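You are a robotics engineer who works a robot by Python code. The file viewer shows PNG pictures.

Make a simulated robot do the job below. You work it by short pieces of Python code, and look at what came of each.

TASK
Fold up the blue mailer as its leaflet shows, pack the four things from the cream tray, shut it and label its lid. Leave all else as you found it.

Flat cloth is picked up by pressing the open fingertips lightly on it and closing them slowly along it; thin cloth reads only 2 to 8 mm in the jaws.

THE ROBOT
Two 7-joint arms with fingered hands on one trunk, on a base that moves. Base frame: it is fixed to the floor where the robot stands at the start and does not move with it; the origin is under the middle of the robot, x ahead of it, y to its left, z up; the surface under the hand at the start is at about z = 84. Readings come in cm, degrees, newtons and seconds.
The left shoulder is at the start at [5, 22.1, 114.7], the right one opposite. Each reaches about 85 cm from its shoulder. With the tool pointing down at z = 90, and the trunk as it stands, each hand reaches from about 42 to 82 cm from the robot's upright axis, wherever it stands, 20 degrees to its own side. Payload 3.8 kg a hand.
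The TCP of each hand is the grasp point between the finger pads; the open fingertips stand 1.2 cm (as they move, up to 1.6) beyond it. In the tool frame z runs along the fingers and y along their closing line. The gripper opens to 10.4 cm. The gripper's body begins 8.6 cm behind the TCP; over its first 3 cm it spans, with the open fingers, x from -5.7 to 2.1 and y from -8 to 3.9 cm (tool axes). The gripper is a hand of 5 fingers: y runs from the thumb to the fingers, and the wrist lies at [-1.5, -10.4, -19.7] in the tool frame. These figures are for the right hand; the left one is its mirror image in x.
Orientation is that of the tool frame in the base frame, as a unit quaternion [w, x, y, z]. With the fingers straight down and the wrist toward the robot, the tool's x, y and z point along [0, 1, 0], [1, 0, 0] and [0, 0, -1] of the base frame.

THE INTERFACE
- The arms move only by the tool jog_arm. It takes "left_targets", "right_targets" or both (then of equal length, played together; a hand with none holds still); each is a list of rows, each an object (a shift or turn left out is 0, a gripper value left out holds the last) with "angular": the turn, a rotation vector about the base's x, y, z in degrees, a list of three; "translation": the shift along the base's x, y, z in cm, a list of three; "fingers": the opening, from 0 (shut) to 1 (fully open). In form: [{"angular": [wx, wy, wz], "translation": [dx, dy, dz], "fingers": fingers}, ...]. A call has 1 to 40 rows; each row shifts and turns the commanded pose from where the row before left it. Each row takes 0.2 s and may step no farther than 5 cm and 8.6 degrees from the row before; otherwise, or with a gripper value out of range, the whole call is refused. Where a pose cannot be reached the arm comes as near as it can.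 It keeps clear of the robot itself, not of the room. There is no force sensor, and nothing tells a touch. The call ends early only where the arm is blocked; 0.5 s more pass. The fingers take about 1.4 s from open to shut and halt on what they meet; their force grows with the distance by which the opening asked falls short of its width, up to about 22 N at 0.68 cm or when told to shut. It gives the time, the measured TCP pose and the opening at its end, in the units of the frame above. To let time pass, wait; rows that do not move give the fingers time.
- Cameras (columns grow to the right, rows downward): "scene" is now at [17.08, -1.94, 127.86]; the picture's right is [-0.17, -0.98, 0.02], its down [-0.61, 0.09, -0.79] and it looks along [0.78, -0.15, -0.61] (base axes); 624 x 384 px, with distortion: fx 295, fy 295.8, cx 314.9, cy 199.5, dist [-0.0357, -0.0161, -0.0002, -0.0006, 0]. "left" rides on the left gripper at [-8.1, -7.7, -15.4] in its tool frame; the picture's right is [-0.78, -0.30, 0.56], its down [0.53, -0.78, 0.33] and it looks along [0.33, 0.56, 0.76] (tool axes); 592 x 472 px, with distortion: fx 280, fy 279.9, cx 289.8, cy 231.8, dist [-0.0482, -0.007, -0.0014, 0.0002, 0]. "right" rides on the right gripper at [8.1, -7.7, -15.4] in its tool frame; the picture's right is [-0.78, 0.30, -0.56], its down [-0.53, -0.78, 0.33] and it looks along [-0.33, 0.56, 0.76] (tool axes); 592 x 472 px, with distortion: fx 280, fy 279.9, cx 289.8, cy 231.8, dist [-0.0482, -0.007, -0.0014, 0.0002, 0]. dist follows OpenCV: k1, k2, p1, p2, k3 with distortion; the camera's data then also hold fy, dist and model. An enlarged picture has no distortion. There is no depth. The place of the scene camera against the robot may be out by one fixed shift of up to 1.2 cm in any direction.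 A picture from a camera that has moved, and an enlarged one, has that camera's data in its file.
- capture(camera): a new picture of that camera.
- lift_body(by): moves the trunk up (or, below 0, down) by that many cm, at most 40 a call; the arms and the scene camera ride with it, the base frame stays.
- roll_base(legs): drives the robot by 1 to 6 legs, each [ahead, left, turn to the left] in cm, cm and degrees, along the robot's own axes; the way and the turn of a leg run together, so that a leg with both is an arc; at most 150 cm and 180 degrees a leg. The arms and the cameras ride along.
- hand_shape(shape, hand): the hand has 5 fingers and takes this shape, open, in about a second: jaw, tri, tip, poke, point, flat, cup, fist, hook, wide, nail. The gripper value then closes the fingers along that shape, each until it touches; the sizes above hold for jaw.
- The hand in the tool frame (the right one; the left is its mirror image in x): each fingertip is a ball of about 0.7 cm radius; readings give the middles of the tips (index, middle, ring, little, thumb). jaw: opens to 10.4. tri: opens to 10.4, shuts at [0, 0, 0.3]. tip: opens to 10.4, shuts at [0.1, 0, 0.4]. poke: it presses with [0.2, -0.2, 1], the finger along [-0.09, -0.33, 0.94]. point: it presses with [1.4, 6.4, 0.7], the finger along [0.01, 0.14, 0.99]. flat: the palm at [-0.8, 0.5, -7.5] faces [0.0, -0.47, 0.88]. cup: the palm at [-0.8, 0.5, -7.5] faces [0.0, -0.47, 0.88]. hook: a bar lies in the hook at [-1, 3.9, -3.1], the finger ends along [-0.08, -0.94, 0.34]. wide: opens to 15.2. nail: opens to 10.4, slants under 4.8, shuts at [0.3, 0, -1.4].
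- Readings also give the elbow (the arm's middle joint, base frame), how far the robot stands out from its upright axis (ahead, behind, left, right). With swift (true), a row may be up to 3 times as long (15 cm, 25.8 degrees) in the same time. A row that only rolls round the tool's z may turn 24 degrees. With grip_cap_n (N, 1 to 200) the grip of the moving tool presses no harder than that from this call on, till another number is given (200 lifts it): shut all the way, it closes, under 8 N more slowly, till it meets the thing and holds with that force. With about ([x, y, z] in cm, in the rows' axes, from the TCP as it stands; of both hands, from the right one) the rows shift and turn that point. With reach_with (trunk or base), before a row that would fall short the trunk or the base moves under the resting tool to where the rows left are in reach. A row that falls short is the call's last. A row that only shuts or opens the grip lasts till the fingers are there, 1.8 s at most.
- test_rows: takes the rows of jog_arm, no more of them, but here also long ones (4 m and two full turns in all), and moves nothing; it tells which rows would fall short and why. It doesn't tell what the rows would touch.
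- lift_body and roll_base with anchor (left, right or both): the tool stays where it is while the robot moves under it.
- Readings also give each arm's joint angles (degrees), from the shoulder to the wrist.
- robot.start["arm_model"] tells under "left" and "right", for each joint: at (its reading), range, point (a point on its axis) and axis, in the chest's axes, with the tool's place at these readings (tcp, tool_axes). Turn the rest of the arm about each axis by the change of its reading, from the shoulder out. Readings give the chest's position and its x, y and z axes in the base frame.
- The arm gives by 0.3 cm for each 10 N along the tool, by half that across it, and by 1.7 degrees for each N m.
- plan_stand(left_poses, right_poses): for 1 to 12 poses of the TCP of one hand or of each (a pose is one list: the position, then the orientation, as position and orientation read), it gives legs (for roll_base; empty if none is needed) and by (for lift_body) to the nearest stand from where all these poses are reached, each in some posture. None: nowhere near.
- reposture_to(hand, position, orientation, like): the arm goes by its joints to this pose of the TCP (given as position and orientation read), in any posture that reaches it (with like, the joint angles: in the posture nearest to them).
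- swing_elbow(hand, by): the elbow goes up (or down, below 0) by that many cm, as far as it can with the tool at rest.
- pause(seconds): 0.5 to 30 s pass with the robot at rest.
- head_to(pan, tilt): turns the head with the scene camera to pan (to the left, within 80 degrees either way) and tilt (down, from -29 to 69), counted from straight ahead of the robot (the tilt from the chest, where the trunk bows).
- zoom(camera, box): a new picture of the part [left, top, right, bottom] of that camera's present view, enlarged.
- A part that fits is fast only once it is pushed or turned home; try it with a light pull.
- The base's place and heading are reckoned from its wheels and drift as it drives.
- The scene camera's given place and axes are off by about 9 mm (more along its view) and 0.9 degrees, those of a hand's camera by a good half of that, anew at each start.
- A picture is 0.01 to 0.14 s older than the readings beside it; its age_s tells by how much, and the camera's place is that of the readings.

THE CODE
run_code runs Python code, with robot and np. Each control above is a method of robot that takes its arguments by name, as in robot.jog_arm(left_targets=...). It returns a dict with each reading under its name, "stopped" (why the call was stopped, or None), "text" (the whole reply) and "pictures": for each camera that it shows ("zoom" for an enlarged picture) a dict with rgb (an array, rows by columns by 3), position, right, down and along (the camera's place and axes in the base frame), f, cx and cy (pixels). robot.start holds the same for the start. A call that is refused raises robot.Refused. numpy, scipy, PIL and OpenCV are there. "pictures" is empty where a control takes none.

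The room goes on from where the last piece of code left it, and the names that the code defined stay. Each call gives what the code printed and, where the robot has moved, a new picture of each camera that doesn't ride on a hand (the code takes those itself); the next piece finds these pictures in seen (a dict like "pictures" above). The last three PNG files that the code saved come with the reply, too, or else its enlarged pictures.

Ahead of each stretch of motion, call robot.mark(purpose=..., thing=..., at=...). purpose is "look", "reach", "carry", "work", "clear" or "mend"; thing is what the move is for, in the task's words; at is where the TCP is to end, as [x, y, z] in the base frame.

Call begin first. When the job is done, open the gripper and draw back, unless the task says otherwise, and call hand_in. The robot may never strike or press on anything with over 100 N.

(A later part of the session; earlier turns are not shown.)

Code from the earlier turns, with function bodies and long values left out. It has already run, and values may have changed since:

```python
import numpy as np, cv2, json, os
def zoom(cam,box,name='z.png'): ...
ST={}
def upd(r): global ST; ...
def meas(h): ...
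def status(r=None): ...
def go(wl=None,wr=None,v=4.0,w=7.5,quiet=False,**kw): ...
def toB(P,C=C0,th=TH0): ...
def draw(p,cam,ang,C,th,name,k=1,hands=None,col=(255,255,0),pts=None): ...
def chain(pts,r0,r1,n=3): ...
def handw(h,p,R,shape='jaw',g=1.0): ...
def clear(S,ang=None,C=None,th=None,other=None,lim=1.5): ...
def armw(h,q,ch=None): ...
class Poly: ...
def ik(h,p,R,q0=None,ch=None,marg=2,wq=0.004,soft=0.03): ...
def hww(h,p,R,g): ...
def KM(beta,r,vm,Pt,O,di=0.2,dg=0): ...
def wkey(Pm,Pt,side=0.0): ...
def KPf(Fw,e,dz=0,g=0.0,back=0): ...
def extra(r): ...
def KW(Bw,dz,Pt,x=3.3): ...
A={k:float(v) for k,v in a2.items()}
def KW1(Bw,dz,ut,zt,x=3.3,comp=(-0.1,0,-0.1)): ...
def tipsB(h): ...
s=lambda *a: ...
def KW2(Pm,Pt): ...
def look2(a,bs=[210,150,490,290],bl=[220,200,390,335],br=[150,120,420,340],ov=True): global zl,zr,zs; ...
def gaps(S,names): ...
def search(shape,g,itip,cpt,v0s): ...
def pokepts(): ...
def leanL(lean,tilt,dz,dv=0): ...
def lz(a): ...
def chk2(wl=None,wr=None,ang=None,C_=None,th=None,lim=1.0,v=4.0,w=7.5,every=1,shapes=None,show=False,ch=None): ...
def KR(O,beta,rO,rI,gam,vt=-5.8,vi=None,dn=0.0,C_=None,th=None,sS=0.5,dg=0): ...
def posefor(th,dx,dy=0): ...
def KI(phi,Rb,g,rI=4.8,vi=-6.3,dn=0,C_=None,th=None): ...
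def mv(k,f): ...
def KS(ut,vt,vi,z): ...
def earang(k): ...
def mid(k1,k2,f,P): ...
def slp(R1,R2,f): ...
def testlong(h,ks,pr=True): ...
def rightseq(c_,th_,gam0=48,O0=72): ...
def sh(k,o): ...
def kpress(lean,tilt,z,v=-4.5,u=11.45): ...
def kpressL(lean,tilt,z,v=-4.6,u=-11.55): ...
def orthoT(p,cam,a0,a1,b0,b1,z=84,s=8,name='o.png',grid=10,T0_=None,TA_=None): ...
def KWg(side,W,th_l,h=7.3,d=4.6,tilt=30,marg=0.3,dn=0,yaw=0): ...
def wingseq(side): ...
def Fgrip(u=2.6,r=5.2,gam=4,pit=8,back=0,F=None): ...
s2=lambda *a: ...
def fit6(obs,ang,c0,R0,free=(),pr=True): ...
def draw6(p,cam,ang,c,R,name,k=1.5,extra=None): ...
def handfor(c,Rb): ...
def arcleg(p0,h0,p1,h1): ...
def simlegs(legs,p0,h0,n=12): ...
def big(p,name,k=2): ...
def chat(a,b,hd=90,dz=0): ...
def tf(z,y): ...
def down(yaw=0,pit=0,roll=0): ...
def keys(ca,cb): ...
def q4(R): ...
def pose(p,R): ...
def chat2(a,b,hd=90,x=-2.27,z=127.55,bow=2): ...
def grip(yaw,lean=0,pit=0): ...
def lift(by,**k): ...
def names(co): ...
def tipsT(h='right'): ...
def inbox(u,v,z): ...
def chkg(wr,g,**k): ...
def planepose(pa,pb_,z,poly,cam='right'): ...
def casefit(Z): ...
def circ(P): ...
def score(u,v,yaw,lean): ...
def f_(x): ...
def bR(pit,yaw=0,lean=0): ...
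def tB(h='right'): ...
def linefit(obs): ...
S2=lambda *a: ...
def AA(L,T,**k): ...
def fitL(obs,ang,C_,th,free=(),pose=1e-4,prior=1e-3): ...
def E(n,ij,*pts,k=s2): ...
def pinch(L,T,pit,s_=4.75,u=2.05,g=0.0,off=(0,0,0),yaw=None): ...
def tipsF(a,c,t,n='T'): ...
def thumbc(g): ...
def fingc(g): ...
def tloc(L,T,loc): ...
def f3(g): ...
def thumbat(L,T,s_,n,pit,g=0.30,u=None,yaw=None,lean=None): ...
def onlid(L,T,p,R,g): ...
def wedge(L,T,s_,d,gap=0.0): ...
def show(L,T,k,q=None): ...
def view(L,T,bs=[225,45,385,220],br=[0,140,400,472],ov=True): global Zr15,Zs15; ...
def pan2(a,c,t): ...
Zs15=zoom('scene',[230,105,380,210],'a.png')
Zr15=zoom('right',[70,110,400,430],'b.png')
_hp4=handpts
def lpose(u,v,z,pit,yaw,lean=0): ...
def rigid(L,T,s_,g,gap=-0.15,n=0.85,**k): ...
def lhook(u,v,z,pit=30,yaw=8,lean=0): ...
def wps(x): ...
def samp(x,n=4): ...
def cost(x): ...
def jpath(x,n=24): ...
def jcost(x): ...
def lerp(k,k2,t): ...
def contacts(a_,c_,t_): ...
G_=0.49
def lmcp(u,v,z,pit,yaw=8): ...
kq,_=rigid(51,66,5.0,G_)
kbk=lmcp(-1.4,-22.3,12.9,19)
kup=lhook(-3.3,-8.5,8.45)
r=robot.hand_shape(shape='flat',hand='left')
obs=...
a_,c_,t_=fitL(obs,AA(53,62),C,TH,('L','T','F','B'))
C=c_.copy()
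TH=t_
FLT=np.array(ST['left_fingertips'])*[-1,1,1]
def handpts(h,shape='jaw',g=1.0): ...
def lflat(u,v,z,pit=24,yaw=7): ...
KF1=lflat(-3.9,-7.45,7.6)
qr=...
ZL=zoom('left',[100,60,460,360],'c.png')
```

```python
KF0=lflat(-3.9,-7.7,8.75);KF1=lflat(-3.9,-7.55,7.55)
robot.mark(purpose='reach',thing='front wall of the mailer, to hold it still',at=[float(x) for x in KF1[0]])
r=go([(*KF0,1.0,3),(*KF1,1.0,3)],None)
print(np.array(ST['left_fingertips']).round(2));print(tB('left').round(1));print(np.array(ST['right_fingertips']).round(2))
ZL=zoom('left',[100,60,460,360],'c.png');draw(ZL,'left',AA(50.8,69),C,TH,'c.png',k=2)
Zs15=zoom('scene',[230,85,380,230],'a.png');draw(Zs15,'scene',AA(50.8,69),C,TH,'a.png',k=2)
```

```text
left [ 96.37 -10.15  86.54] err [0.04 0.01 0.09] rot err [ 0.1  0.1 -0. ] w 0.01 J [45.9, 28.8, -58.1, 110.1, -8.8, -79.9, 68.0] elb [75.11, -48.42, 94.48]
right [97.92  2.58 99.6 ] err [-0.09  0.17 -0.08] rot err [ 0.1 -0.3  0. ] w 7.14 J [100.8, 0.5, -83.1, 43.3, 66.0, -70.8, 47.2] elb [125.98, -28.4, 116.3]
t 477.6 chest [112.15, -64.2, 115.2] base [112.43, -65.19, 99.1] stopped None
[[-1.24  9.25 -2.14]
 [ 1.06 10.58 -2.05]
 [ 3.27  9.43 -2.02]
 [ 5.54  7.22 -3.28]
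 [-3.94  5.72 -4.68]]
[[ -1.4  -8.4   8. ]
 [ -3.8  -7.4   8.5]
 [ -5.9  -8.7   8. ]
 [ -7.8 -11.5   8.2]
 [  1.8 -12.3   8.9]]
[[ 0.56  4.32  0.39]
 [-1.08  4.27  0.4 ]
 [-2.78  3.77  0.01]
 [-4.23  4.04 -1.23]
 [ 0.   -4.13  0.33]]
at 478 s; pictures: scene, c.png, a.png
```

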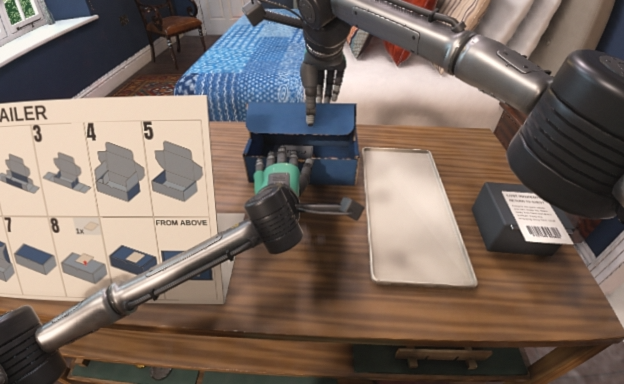

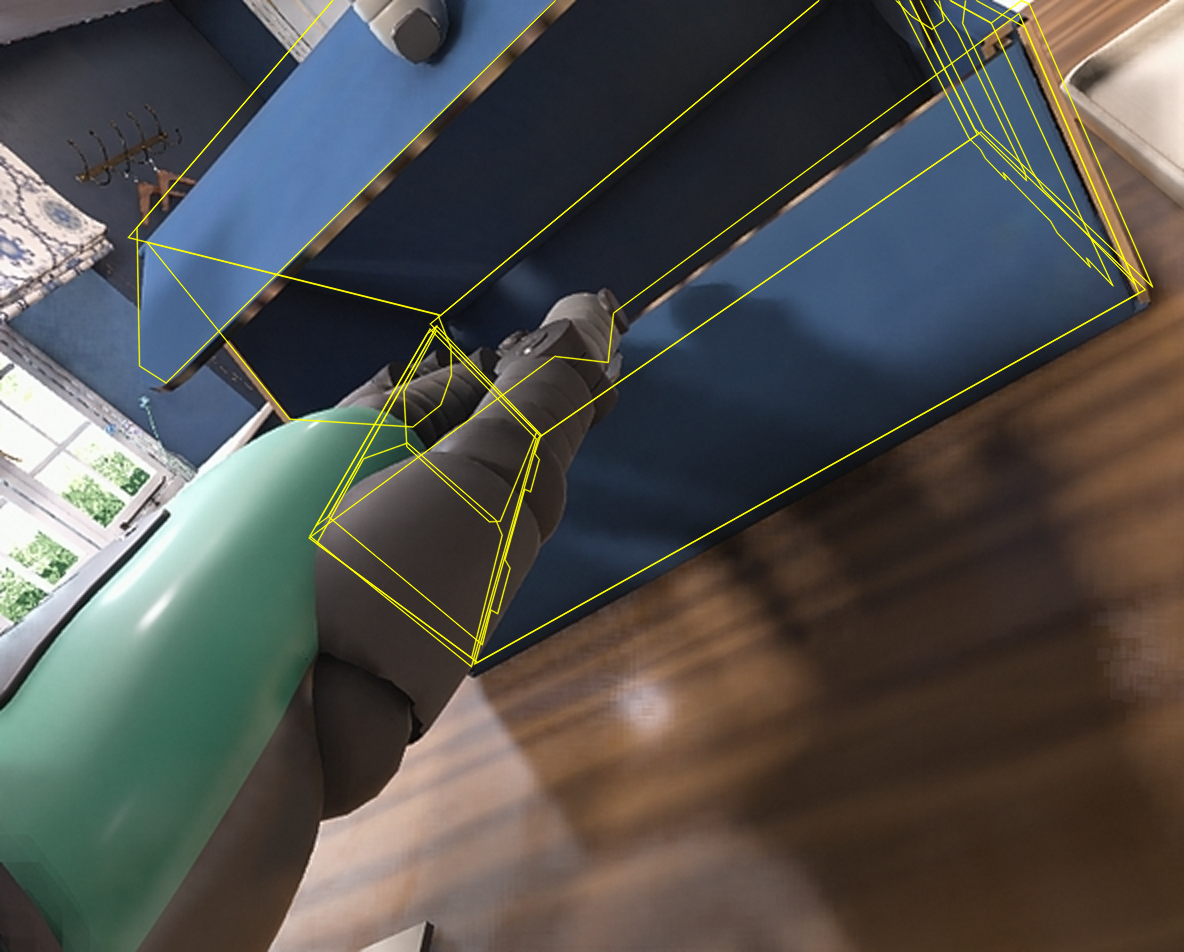

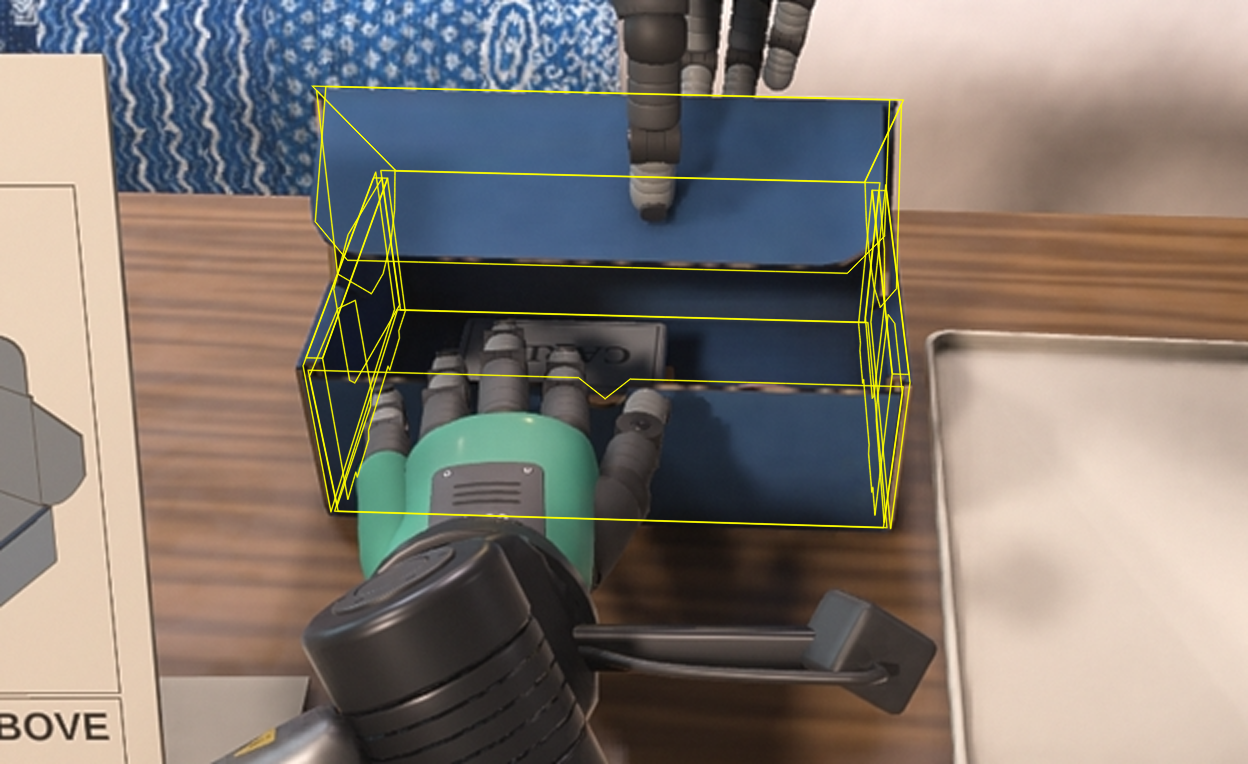

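```python
KF2=lflat(-3.9,-7.55,7.2,23)
ka,_=rigid(51,82,4.6,G_);kb,_=rigid(51.5,95,4.6,G_);kc,_=rigid(52,106,4.55,G_)
robot.mark(purpose='work',thing='tuck flap of the mailer lid',at=[float(x) for x in kc[0]])
r=go([(*KF2,1.0,2),None,None],[(*ka,3),(*kb,3),(*kc,3)])
view(52,106,[230,85,380,230],[70,110,400,430])
ZL=zoom('left',[100,60,460,360],'c.png');draw(ZL,'left',AA(52,106),C,TH,'c.png',k=2)
print(np.array(ST['right_fingertips']).round(2));print(np.array(ST['left_fingertips']).round(2));print(tB('left').round(1));print(tB().round(1))
```

```text
left [ 96.31 -10.26  86.34] err [-0.05 -0.01  0.09] rot err [ 0.2  0.1 -0.2] w 0.01 J [45.9, 28.6, -57.9, 109.9, -7.9, -80.3, 67.5] elb [75.29, -48.26, 94.07]
right [97.49  4.1  97.54] err [ 0.01 -0.01  0.12] rot err [-0.1 -0.4  0.1] w 7.5 J [98.2, 1.1, -84.6, 44.4, 61.7, -63.7, 47.9] elb [126.35, -28.31, 114.92]
t 479.8 chest [112.17, -64.25, 115.2] base [112.43, -65.19, 99.1] stopped None
[[ 0.66  4.41  0.4 ]
 [-1.09  4.47  0.4 ]
 [-2.78  4.55 -0.05]
 [-4.26  4.36 -1.34]
 [ 0.12 -4.58  0.3 ]]
[[-1.14  9.62 -2.39]
 [ 1.06 10.58 -2.05]
 [ 3.29  9.26 -1.91]
 [ 5.42  7.3  -3.31]
 [-3.94  5.72 -4.68]]
[[ -1.6  -8.2   8.1]
 [ -3.9  -7.4   8.1]
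 [ -6.   -8.8   7.5]
 [ -7.8 -11.4   8. ]
 [  1.7 -12.3   8.6]]
[[ 1.   2.2 13. ]
 [ 2.8  2.3 12.9]
 [ 4.5  2.4 13.2]
 [ 6.   2.2 14.4]
 [ 1.7 -6.8 12.9]]
at 480 s; pictures: scene, a.png, b.png, c.png
```

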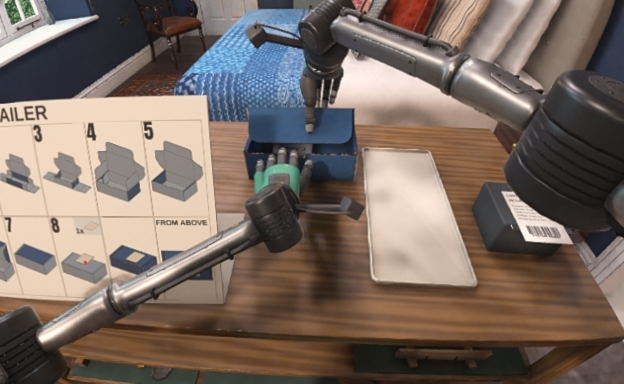

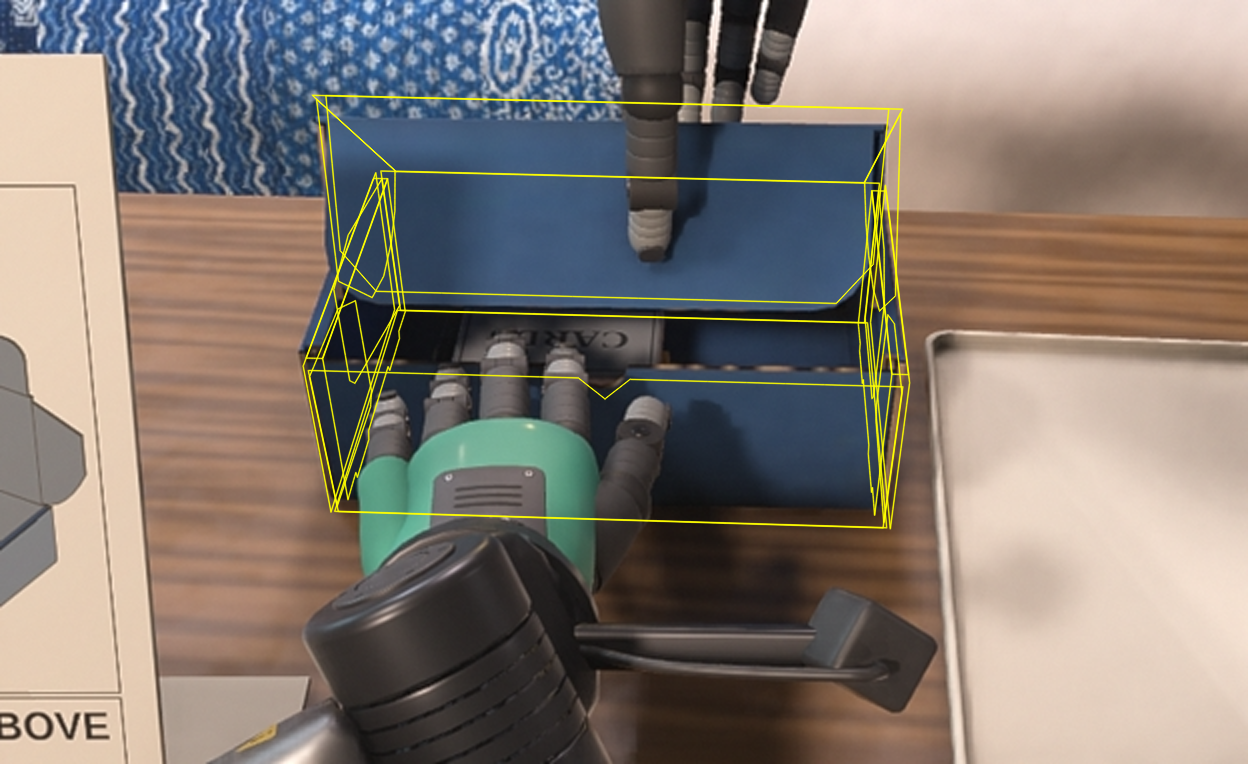

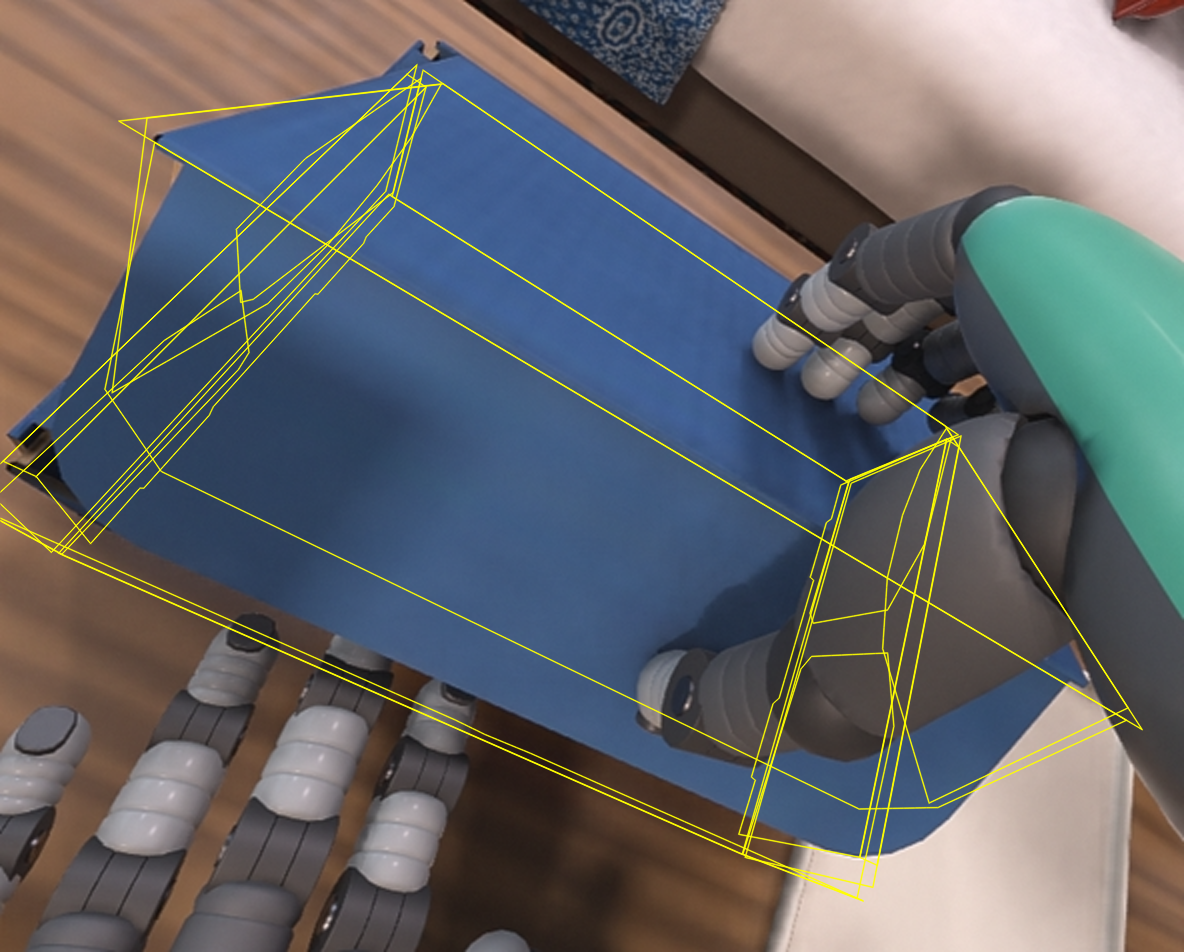

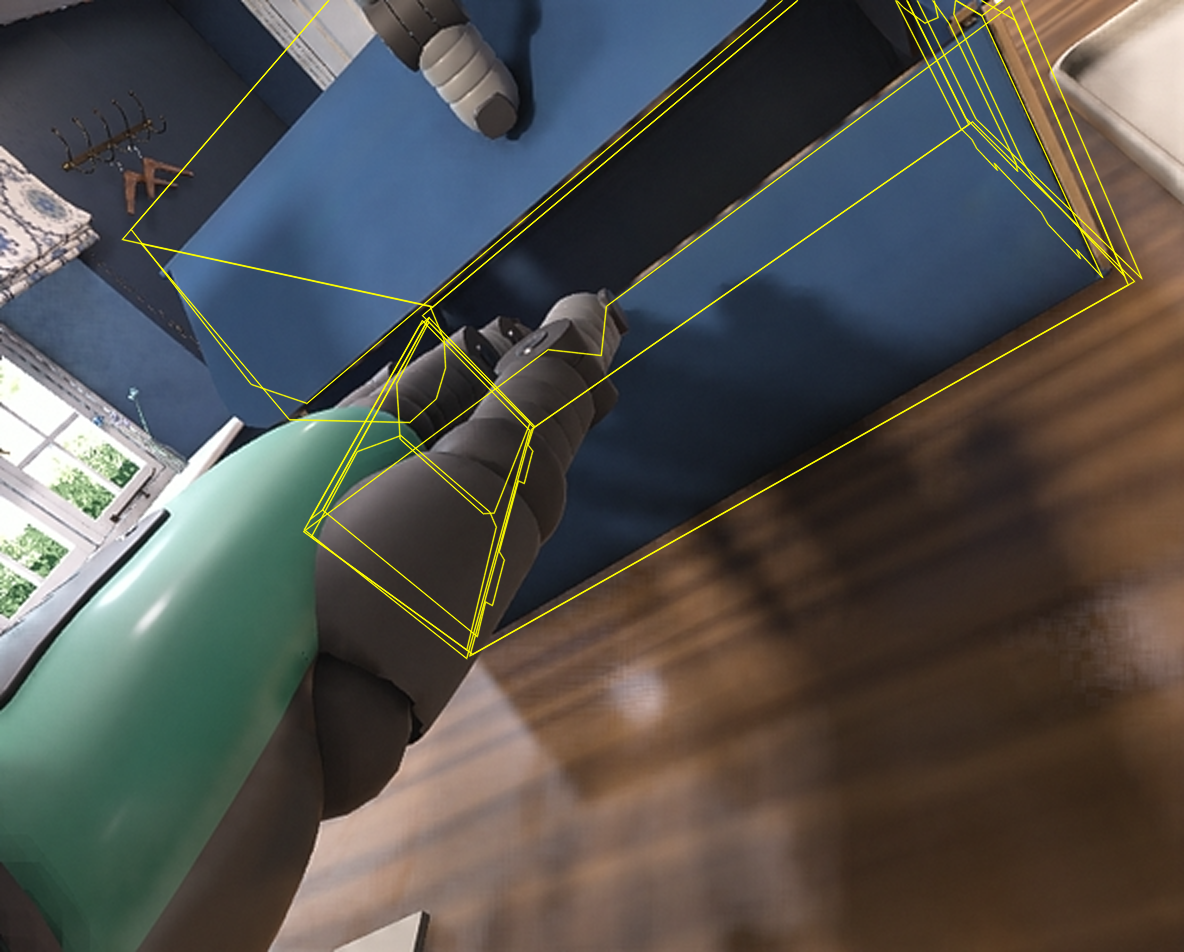

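```python
obs=[('scene',Zs15,E('Fo',0,(888,507))+E('Fo',2,(300,353))+E('Fo',6,(903,371))+E('Fo',(0,1),(700,503),(850,506))+E('To',(3,4),(420,306),(800,311))+E('L',3,(318,119))+E('L',2,(889,126))),
('right',Zr15,E('To',(3,4),(160,562),(400,662),(800,840))+E('L',3,(156,139))+E('L',2,(1085,683))+E('Fo',2,(5,466))+E('Ko',(0,1),(500,335),(750,478))+E('Lo',(0,1),(600,150),(750,253))+E('Lo',(0,3),(250,113),(350,88)))]
a_,c_,t_=fitL(obs,AA(56,90),C,TH,('L','T','F','B'));contacts(a_,c_,t_)
p,R=meas('left');print(toB(p+R.apply(ST['left_fingertips']),c_,t_).round(2))
draw(Zr15,'right',a_,c_,t_,'b.png',k=2);draw(ZL,'left',a_,c_,t_,'c.png',k=2)
```

```text
C [[ 66.81 -18.84   0.25]] th 10.5 {'L': 56.7, 'T': 81.5, 'F': 85.3, 'B': 90.7} Labs 57.4 res [-0.4  0.   0.4  0.2 -0.2 -0.1 -0.  -0.  -0.  -0.1 -0.  -0.   0.2  0.1  0.  -0.1  0.  -0.1 -0.   0.2  0.1  0.1  0.1 -0.   0.  -0.2 -0.2  0.2  0.2]
fingers d,gap [[5.89, -0.13], [6.01, -0.18], [5.89, 0.15]]
thumb s,n 4.3 0.76
tuck tip [[ 0.  -9.4 10.4]] F top [[-11.5  -8.4   7.5]]
[[ -1.53  -9.57   8.07]
 [ -3.82  -8.79   8.14]
 [ -5.92 -10.17   7.49]
 [ -7.79 -12.74   8.01]
 [  1.73 -13.74   8.64]]
at 480 s; pictures: b.png, c.png
```

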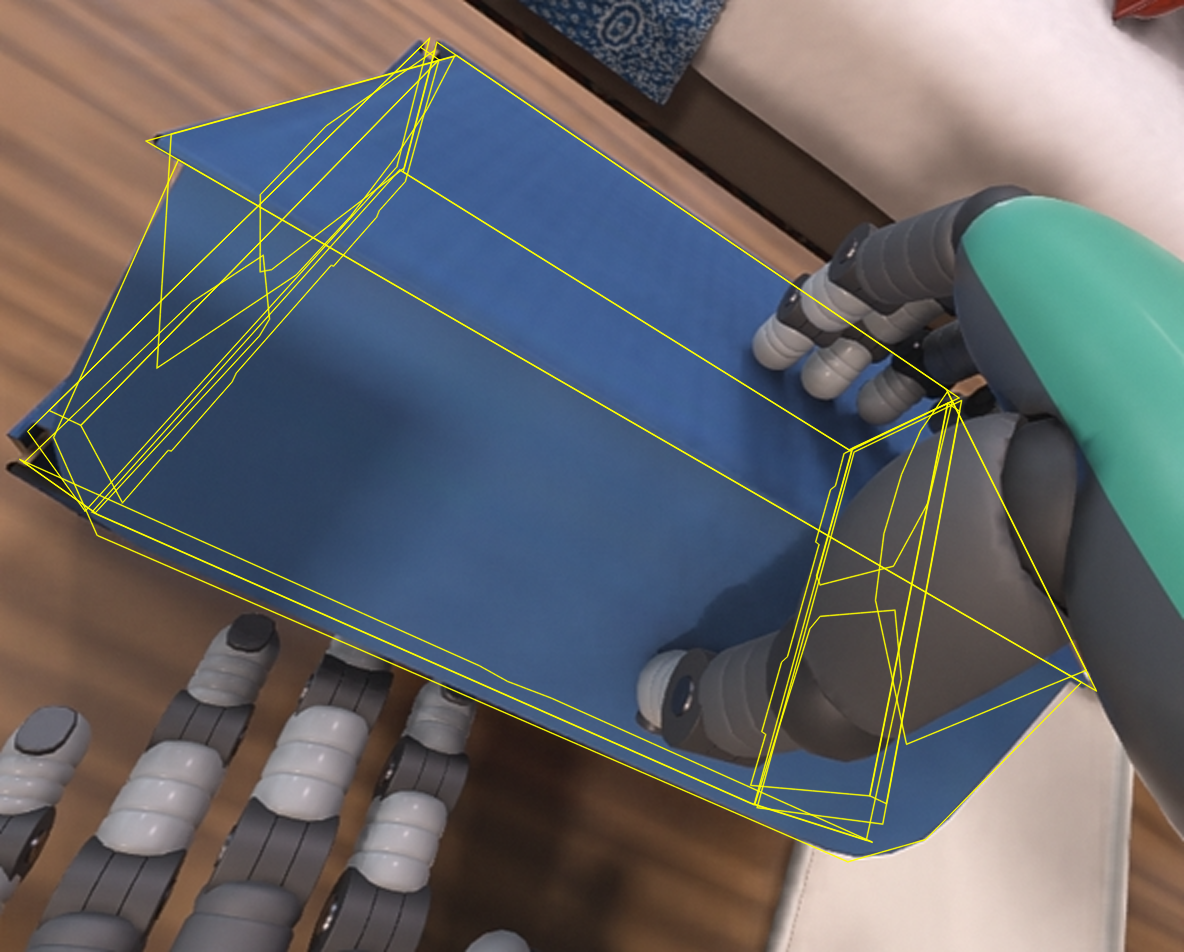

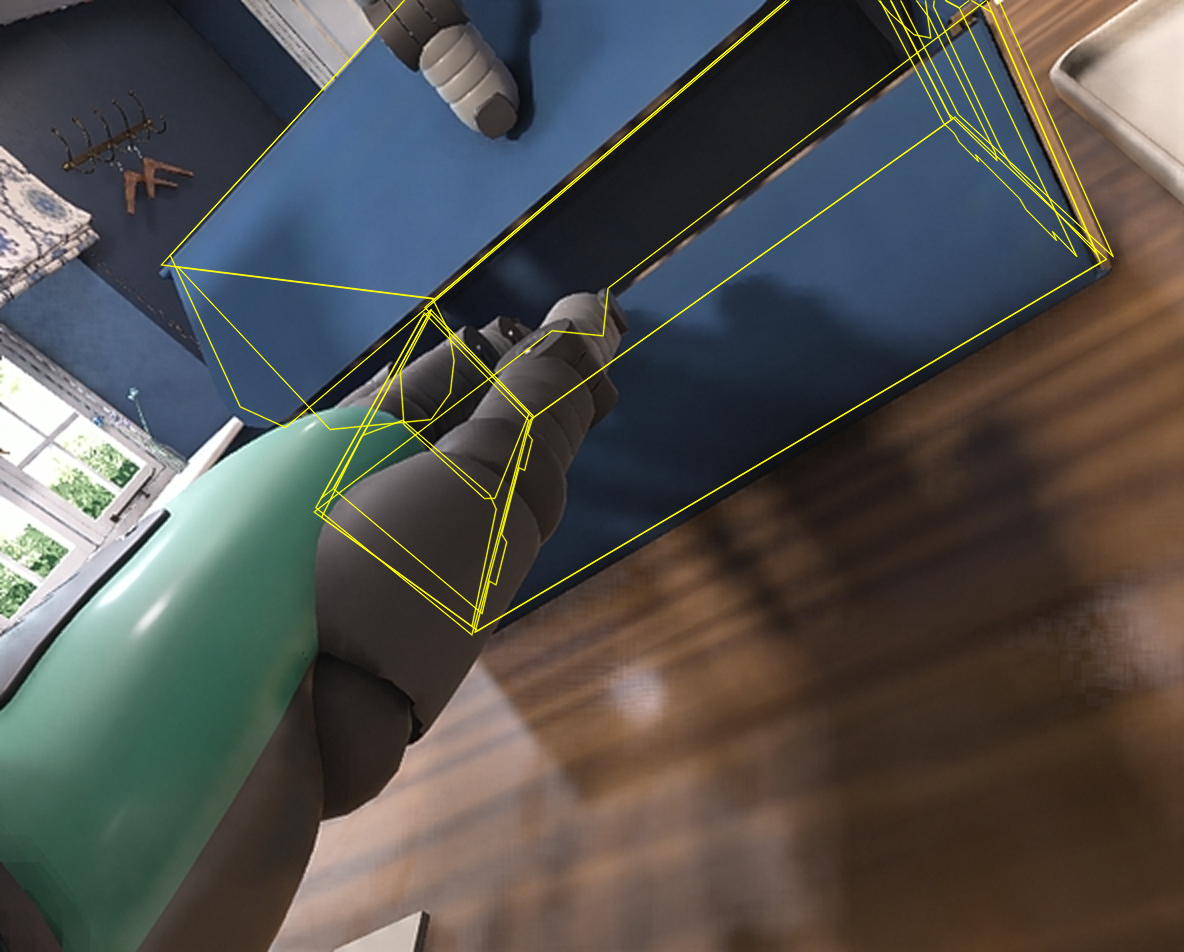

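```python
C=c_.copy();TH=t_;A.update(B=90.7,F=85.3)
FLT=np.array(ST['left_fingertips'])*[-1,1,1]
KG0=lflat(-3.85,-8.8,8.85,22);KG1=lflat(-3.85,-6.9,8.75,21);KG2=lflat(-3.85,-6.85,7.0,20)
for k in (KG0,KG1,KG2):
    q,_,_=ik('left',*k);print(toB(k[0]+k[1].apply(ST['left_fingertips']),C,TH).round(1).tolist(),clear(np.vstack([handw('left',*k,'flat'),armw('left',q)]),AA(57.4,81.5),C,TH,None,3))
qr=None
for L_,T_,s_ in [(56,82,4.4),(54.5,92,4.35),(53.5,101,4.3),(53,109,4.3),(60,107,4.2),(68,103,4.0)]:
    k,pit=rigid(L_,T_,s_,G_);qr=show(L_,T_,k,qr);SR=np.vstack([hww('right',*k),armw('right',qr)])
    kk=lflat(-3.85,-6.85,7.85,20);print('   left:',clear(handw('left',*kk,'flat'),AA(L_,T_),C,TH,SR,3),toB(pan2(AA(L_,T_),C,TH)[0]['To'][3:5].mean(0),C,TH).round(1))
```

```text
[[-1.5, -9.5, 8.8], [-3.8, -8.8, 8.8], [-5.9, -10.2, 8.2], [-7.7, -12.8, 8.8], [1.8, -13.6, 9.5]] F:0.6(mid9) T:0.5(mid8)
[[-1.5, -7.6, 8.7], [-3.8, -6.9, 8.8], [-5.9, -8.3, 8.1], [-7.7, -10.9, 8.8], [1.8, -11.7, 9.5]] F:-0.1(ring9) T:0.2(mid5)
[[-1.5, -7.6, 7.0], [-3.9, -6.8, 7.0], [-5.9, -8.3, 6.4], [-7.7, -10.9, 7.1], [1.8, -11.7, 7.8]] board:3.0(arm) F:-0.8(mid7) T:1.9(mid5)
56 82 g 0.49 [[ 1.8 -3.8 13.6]] [ 98.   2. -84.  46.  62. -64.  48.] 0.0 fing [[1.0, 5.6, -0.1], [2.8, 5.6, -0.2]] L:-0.2(mid9) T:0.0(thumb9)
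   left: F:-0.6(ring9) T:1.4(mid5) [[ 0.  -9.3 10.8]]
54 92 g 0.49 [[ 1.8 -3.1 13.5]] [ 98.  -0. -84.  42.  62. -63.  46.] 0.0 fing [[1.0, 6.2, -0.1], [2.8, 6.3, -0.2]] L:-0.2(mid9) T:0.0(thumb9)
   left: F:-0.6(ring9) T:1.3(mid6) [[-0.  -8.3 10.4]]
54 101 g 0.49 [[ 1.8 -2.5 13.2]] [ 98.  -3. -83.  36.  64. -62.  42.] 0.0 fing [[1.0, 6.8, -0.1], [2.8, 6.9, -0.2]] L:-0.2(mid9) T:0.0(thumb9)
   left: F:-0.6(ring9) T:1.2(mid8) [[-0.  -7.3 10.1]]
53 109 g 0.49 [[ 1.8 -1.9 12.9]] [ 98.  -6. -83.  29.  65. -61.  38.] 0.0 fing [[1.0, 7.5, -0.1], [2.8, 7.5, -0.2]] L:-0.2(mid9) T:0.0(thumb9)
   left: F:-0.6(ring9) T:1.1(mid9) [[-0.  -6.4  9.8]]
60 107 g 0.49 [[ 1.8 -2.6 11.8]] [ 96.   3. -86.  49.  56. -59.  53.] 0.0 fing [[1.0, 7.3, -0.1], [2.8, 7.4, -0.2]] L:-0.2(mid9) T:0.0(thumb9)
   left: F:-0.6(ring9) T:-0.6(mid9) [[-0.  -6.8  8.2]]
68 103 g 0.49 [[ 1.8 -3.3 10.6]] [ 94.   9. -89.  61.  45. -56.  64.] 0.0 fing [[1.1, 7.1, -0.1], [2.8, 7.2, -0.2]] F:1.3(thumb9) L:-0.2(mid9) T:0.0(thumb9)
   left: F:-0.6(ring9) T:-0.7(mid9) hand:2.2(idx8) [[ 0.  -7.2  6.2]]
at 480 s; pictures: none, as the robot has not moved
```

```python
def lflat(u,v,z,pit=24,yaw=7,lean=0): R=bR(pit,yaw,lean);return inbox(u,v,z+0.25)-R.apply(FLT[1]*[-1,1,1]),R
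for ln in(-8,8): k=lflat(-4.3,-6.6,7.3,20,6,ln);print(ln,toB(k[0]+k[1].apply(ST['left_fingertips']),C,TH).round(1).tolist())
LNL=-8 if toB(lflat(-4.3,-6.6,7.3,20,6,-8)[0]+lflat(-4.3,-6.6,7.3,20,6,-8)[1].apply(ST['left_fingertips']),C,TH)[2,2]>6.9 else 8
KG0=lflat(-3.95,-8.75,8.7,22,6,LNL*0.7);KG1=lflat(-4.3,-6.65,8.68,21,6,LNL);KG2=lflat(-4.3,-6.6,7.3,20,6,LNL)
for k in (KG0,KG1,KG2):
    q,_,_=ik('left',*k);print(toB(k[0]+k[1].apply(ST['left_fingertips']),C,TH).round(1).tolist(),q.round(0),clear(np.vstack([handw('left',*k,'flat'),armw('left',q)]),AA(57.4,81.5),C,TH,None,4))
```

```text
-8 [[-2.0, -7.3, 7.0], [-4.3, -6.6, 7.3], [-6.4, -8.1, 7.0], [-8.0, -10.7, 7.9], [1.5, -11.2, 7.4]]
8 [[-2.1, -7.5, 7.6], [-4.3, -6.6, 7.3], [-6.4, -7.9, 6.4], [-8.4, -10.4, 6.8], [0.9, -11.8, 8.7]]
[[-1.6, -9.4, 8.5], [-4.0, -8.7, 8.7], [-6.0, -10.2, 8.3], [-7.8, -12.8, 9.0], [1.8, -13.5, 8.9]] [ 48.  26. -59. 108.  -8. -86.  64.] F:0.4(mid9) T:0.6(mid8)
[[-2.0, -7.3, 8.4], [-4.3, -6.6, 8.7], [-6.4, -8.2, 8.4], [-8.0, -10.8, 9.2], [1.5, -11.3, 8.7]] [ 51.  24. -59. 103.  -6. -86.  62.] board:3.3(arm) F:0.1(ring9) eFL:3.9(lit9) T:0.2(mid5) WL:4.0(ring9) IL:4.0(ring9)
[[-2.0, -7.3, 7.0], [-4.3, -6.6, 7.3], [-6.4, -8.1, 7.0], [-8.0, -10.7, 7.9], [1.5, -11.2, 7.4]] [ 51.  24. -59. 102.  -6. -85.  62.] board:2.9(arm) F:-0.9(idx7) eFL:3.5(lit9) T:1.5(mid5) SL:3.8(lit9) IL:3.7(lit9)
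at 480 s; pictures: none, as the robot has not moved
```

```python
robot.mark(purpose='mend',thing='front wall of the mailer, to hold it still',at=[float(x) for x in KG2[0]])
r=go([(*KG0,1.0,2),(*KG1,1.0,2),(*KG2,1.0,3)],None)
print(np.array(ST['left_fingertips']).round(2));print(tB('left').round(2));print(np.array(ST['right_fingertips']).round(2))
ZL=zoom('left',[100,60,460,360],'c.png');draw(ZL,'left',AA(57.4,81.5),C,TH,'c.png',k=2)
view(57.4,81.5,[230,85,380,230],[70,110,400,430])
```

```text
left [95.28 -8.49 86.21] err [0.04 0.05 0.32] rot err [ 0.3  0.4 -0. ] w 0.01 J [51.3, 24.1, -59.5, 102.4, -6.2, -86.0, 62.3] elb [77.14, -45.75, 95.41]
right [97.48  4.14 97.52] err [-0.    0.03  0.1 ] rot err [ 0.  -0.4  0.1] w 7.76 J [98.3, 1.2, -84.6, 44.6, 61.6, -63.8, 48.0] elb [126.41, -28.19, 114.63]
t 481.7 chest [112.11, -64.21, 115.15] base [112.43, -65.19, 99.1] stopped None
[[-1.25  9.85 -2.63]
 [ 1.06 10.58 -2.05]
 [ 3.21  9.7  -2.2 ]
 [ 5.34  7.37 -3.4 ]
 [-3.94  5.72 -4.68]]
[[ -1.78  -7.12   7.67]
 [ -4.21  -6.59   7.7 ]
 [ -6.21  -7.79   7.82]
 [ -7.85 -10.68   8.41]
 [  1.62 -11.23   7.76]]
[[ 0.66  4.41  0.4 ]
 [-1.09  4.47  0.4 ]
 [-2.78  4.55 -0.05]
 [-4.26  4.36 -1.34]
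 [-0.02 -4.45  0.34]]
at 482 s; pictures: scene, c.png, a.png, b.png
```

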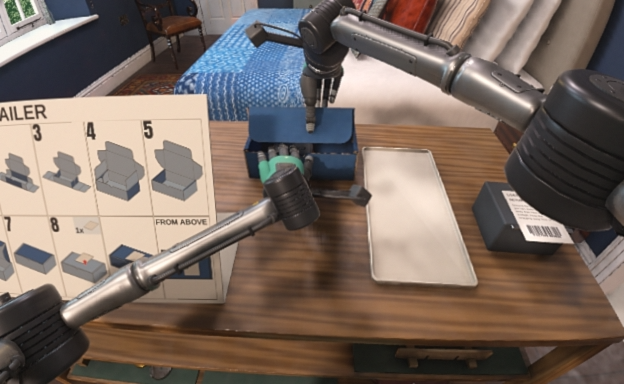

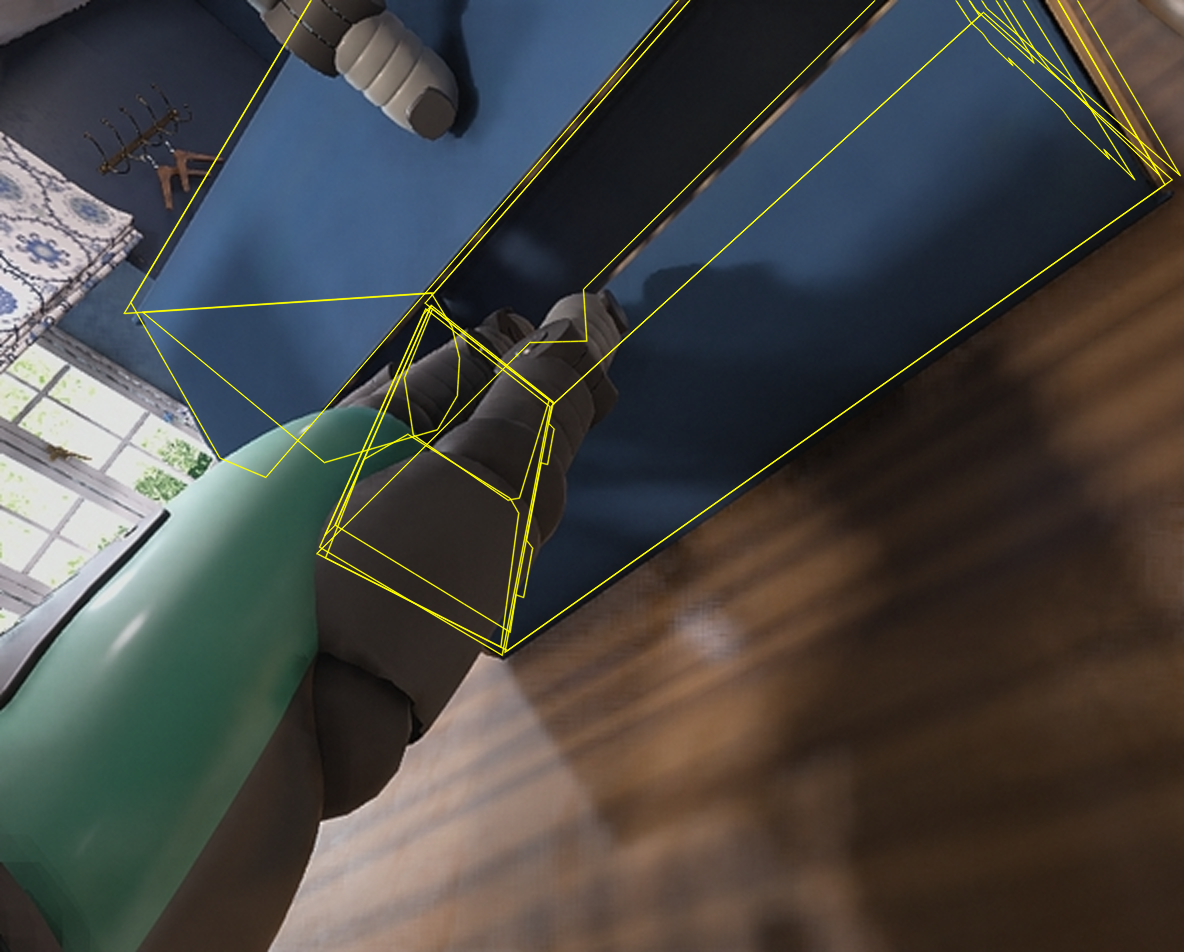

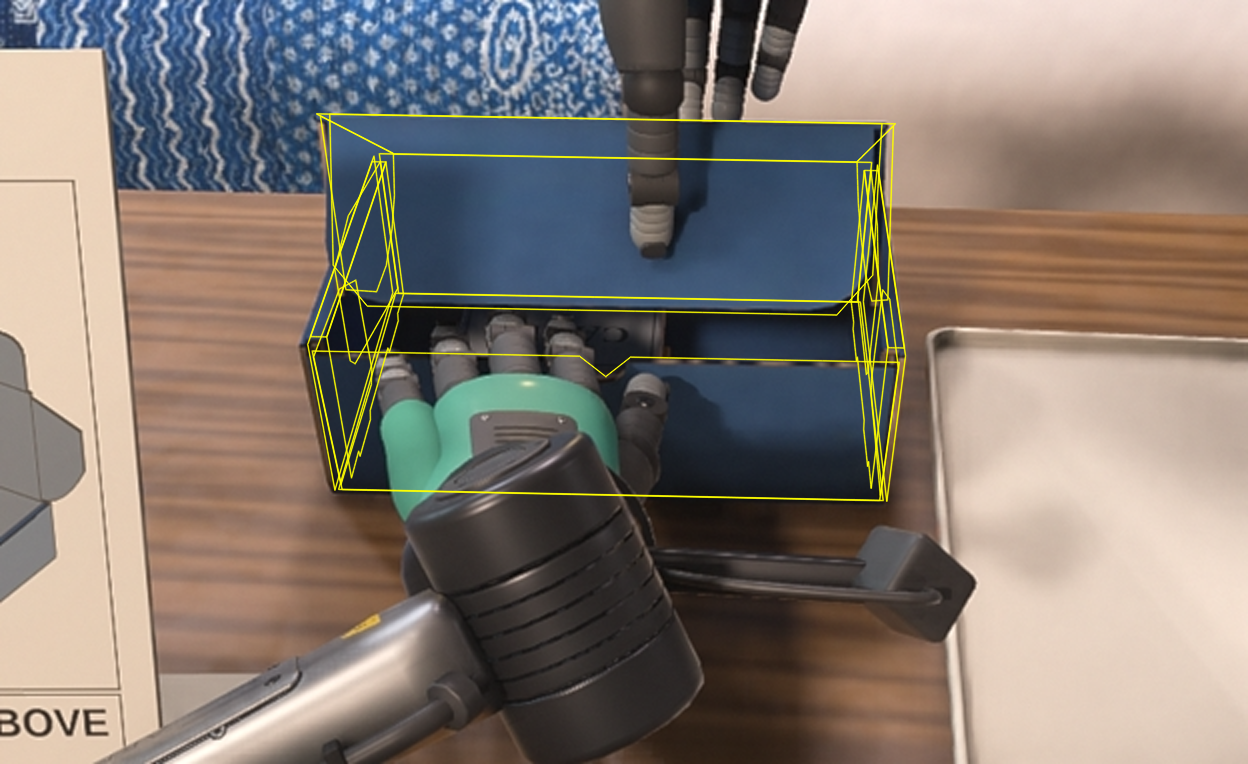

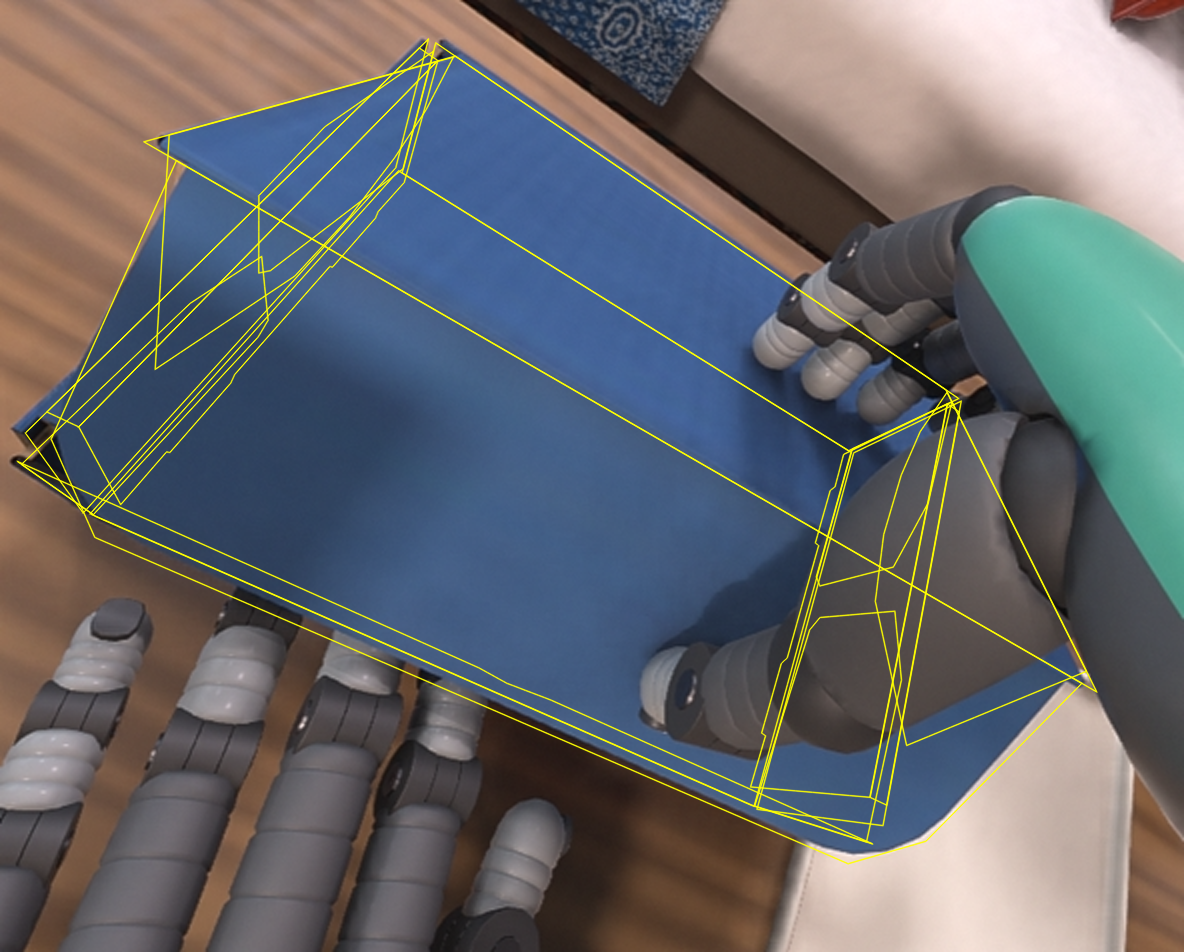

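```python
KG3=lflat(-4.3,-6.6,7.0,20,6,LNL)
ka,_=rigid(54.5,93,4.35,G_);kb,_=rigid(53.5,102,4.3,G_);kc,_=rigid(53.5,110,4.3,G_)
robot.mark(purpose='work',thing='tuck flap of the mailer lid',at=[float(x) for x in kc[0]])
r=go([(*KG3,1.0,1),None,None,None],[None,(*ka,3),(*kb,3),(*kc,3)])
view(53.5,110,[230,85,380,230],[70,110,400,430])
ZL=zoom('left',[100,60,460,360],'c.png');draw(ZL,'left',AA(53.5,110),C,TH,'c.png',k=2)
print(np.array(ST['right_fingertips']).round(2));print(tB('left').round(1));print(tB().round(1))
```

```text
left [95.33 -8.43 86.01] err [0.09 0.11 0.42] rot err [0.7 0.3 0. ] w 0.01 J [51.0, 24.1, -59.6, 102.2, -6.6, -85.5, 62.7] elb [76.82, -45.69, 95.02]
right [97.15  5.71 97.18] err [ 0.13 -0.08  0.11] rot err [-0.  -0.3  0.2] w 7.43 J [98.0, -5.3, -82.7, 31.1, 63.9, -61.1, 39.6] elb [123.22, -29.28, 114.85]
t 484.2 chest [112.14, -64.26, 115.15] base [112.43, -65.19, 99.1] stopped None
[[ 0.66  4.41  0.4 ]
 [-1.11  4.42  0.44]
 [-2.78  4.55 -0.05]
 [-4.26  4.36 -1.34]
 [-0.02 -4.45  0.34]]
[[ -1.7  -7.2   7.5]
 [ -4.2  -6.5   7.5]
 [ -6.4  -7.7   7.9]
 [ -8.  -10.7   8.1]
 [  1.6 -11.2   7.6]]
[[ 1.1  2.4 12.6]
 [ 2.9  2.4 12.5]
 [ 4.6  2.6 12.8]
 [ 6.1  2.4 14. ]
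 [ 2.  -6.4 12.6]]
at 484 s; pictures: scene, a.png, b.png, c.png
```

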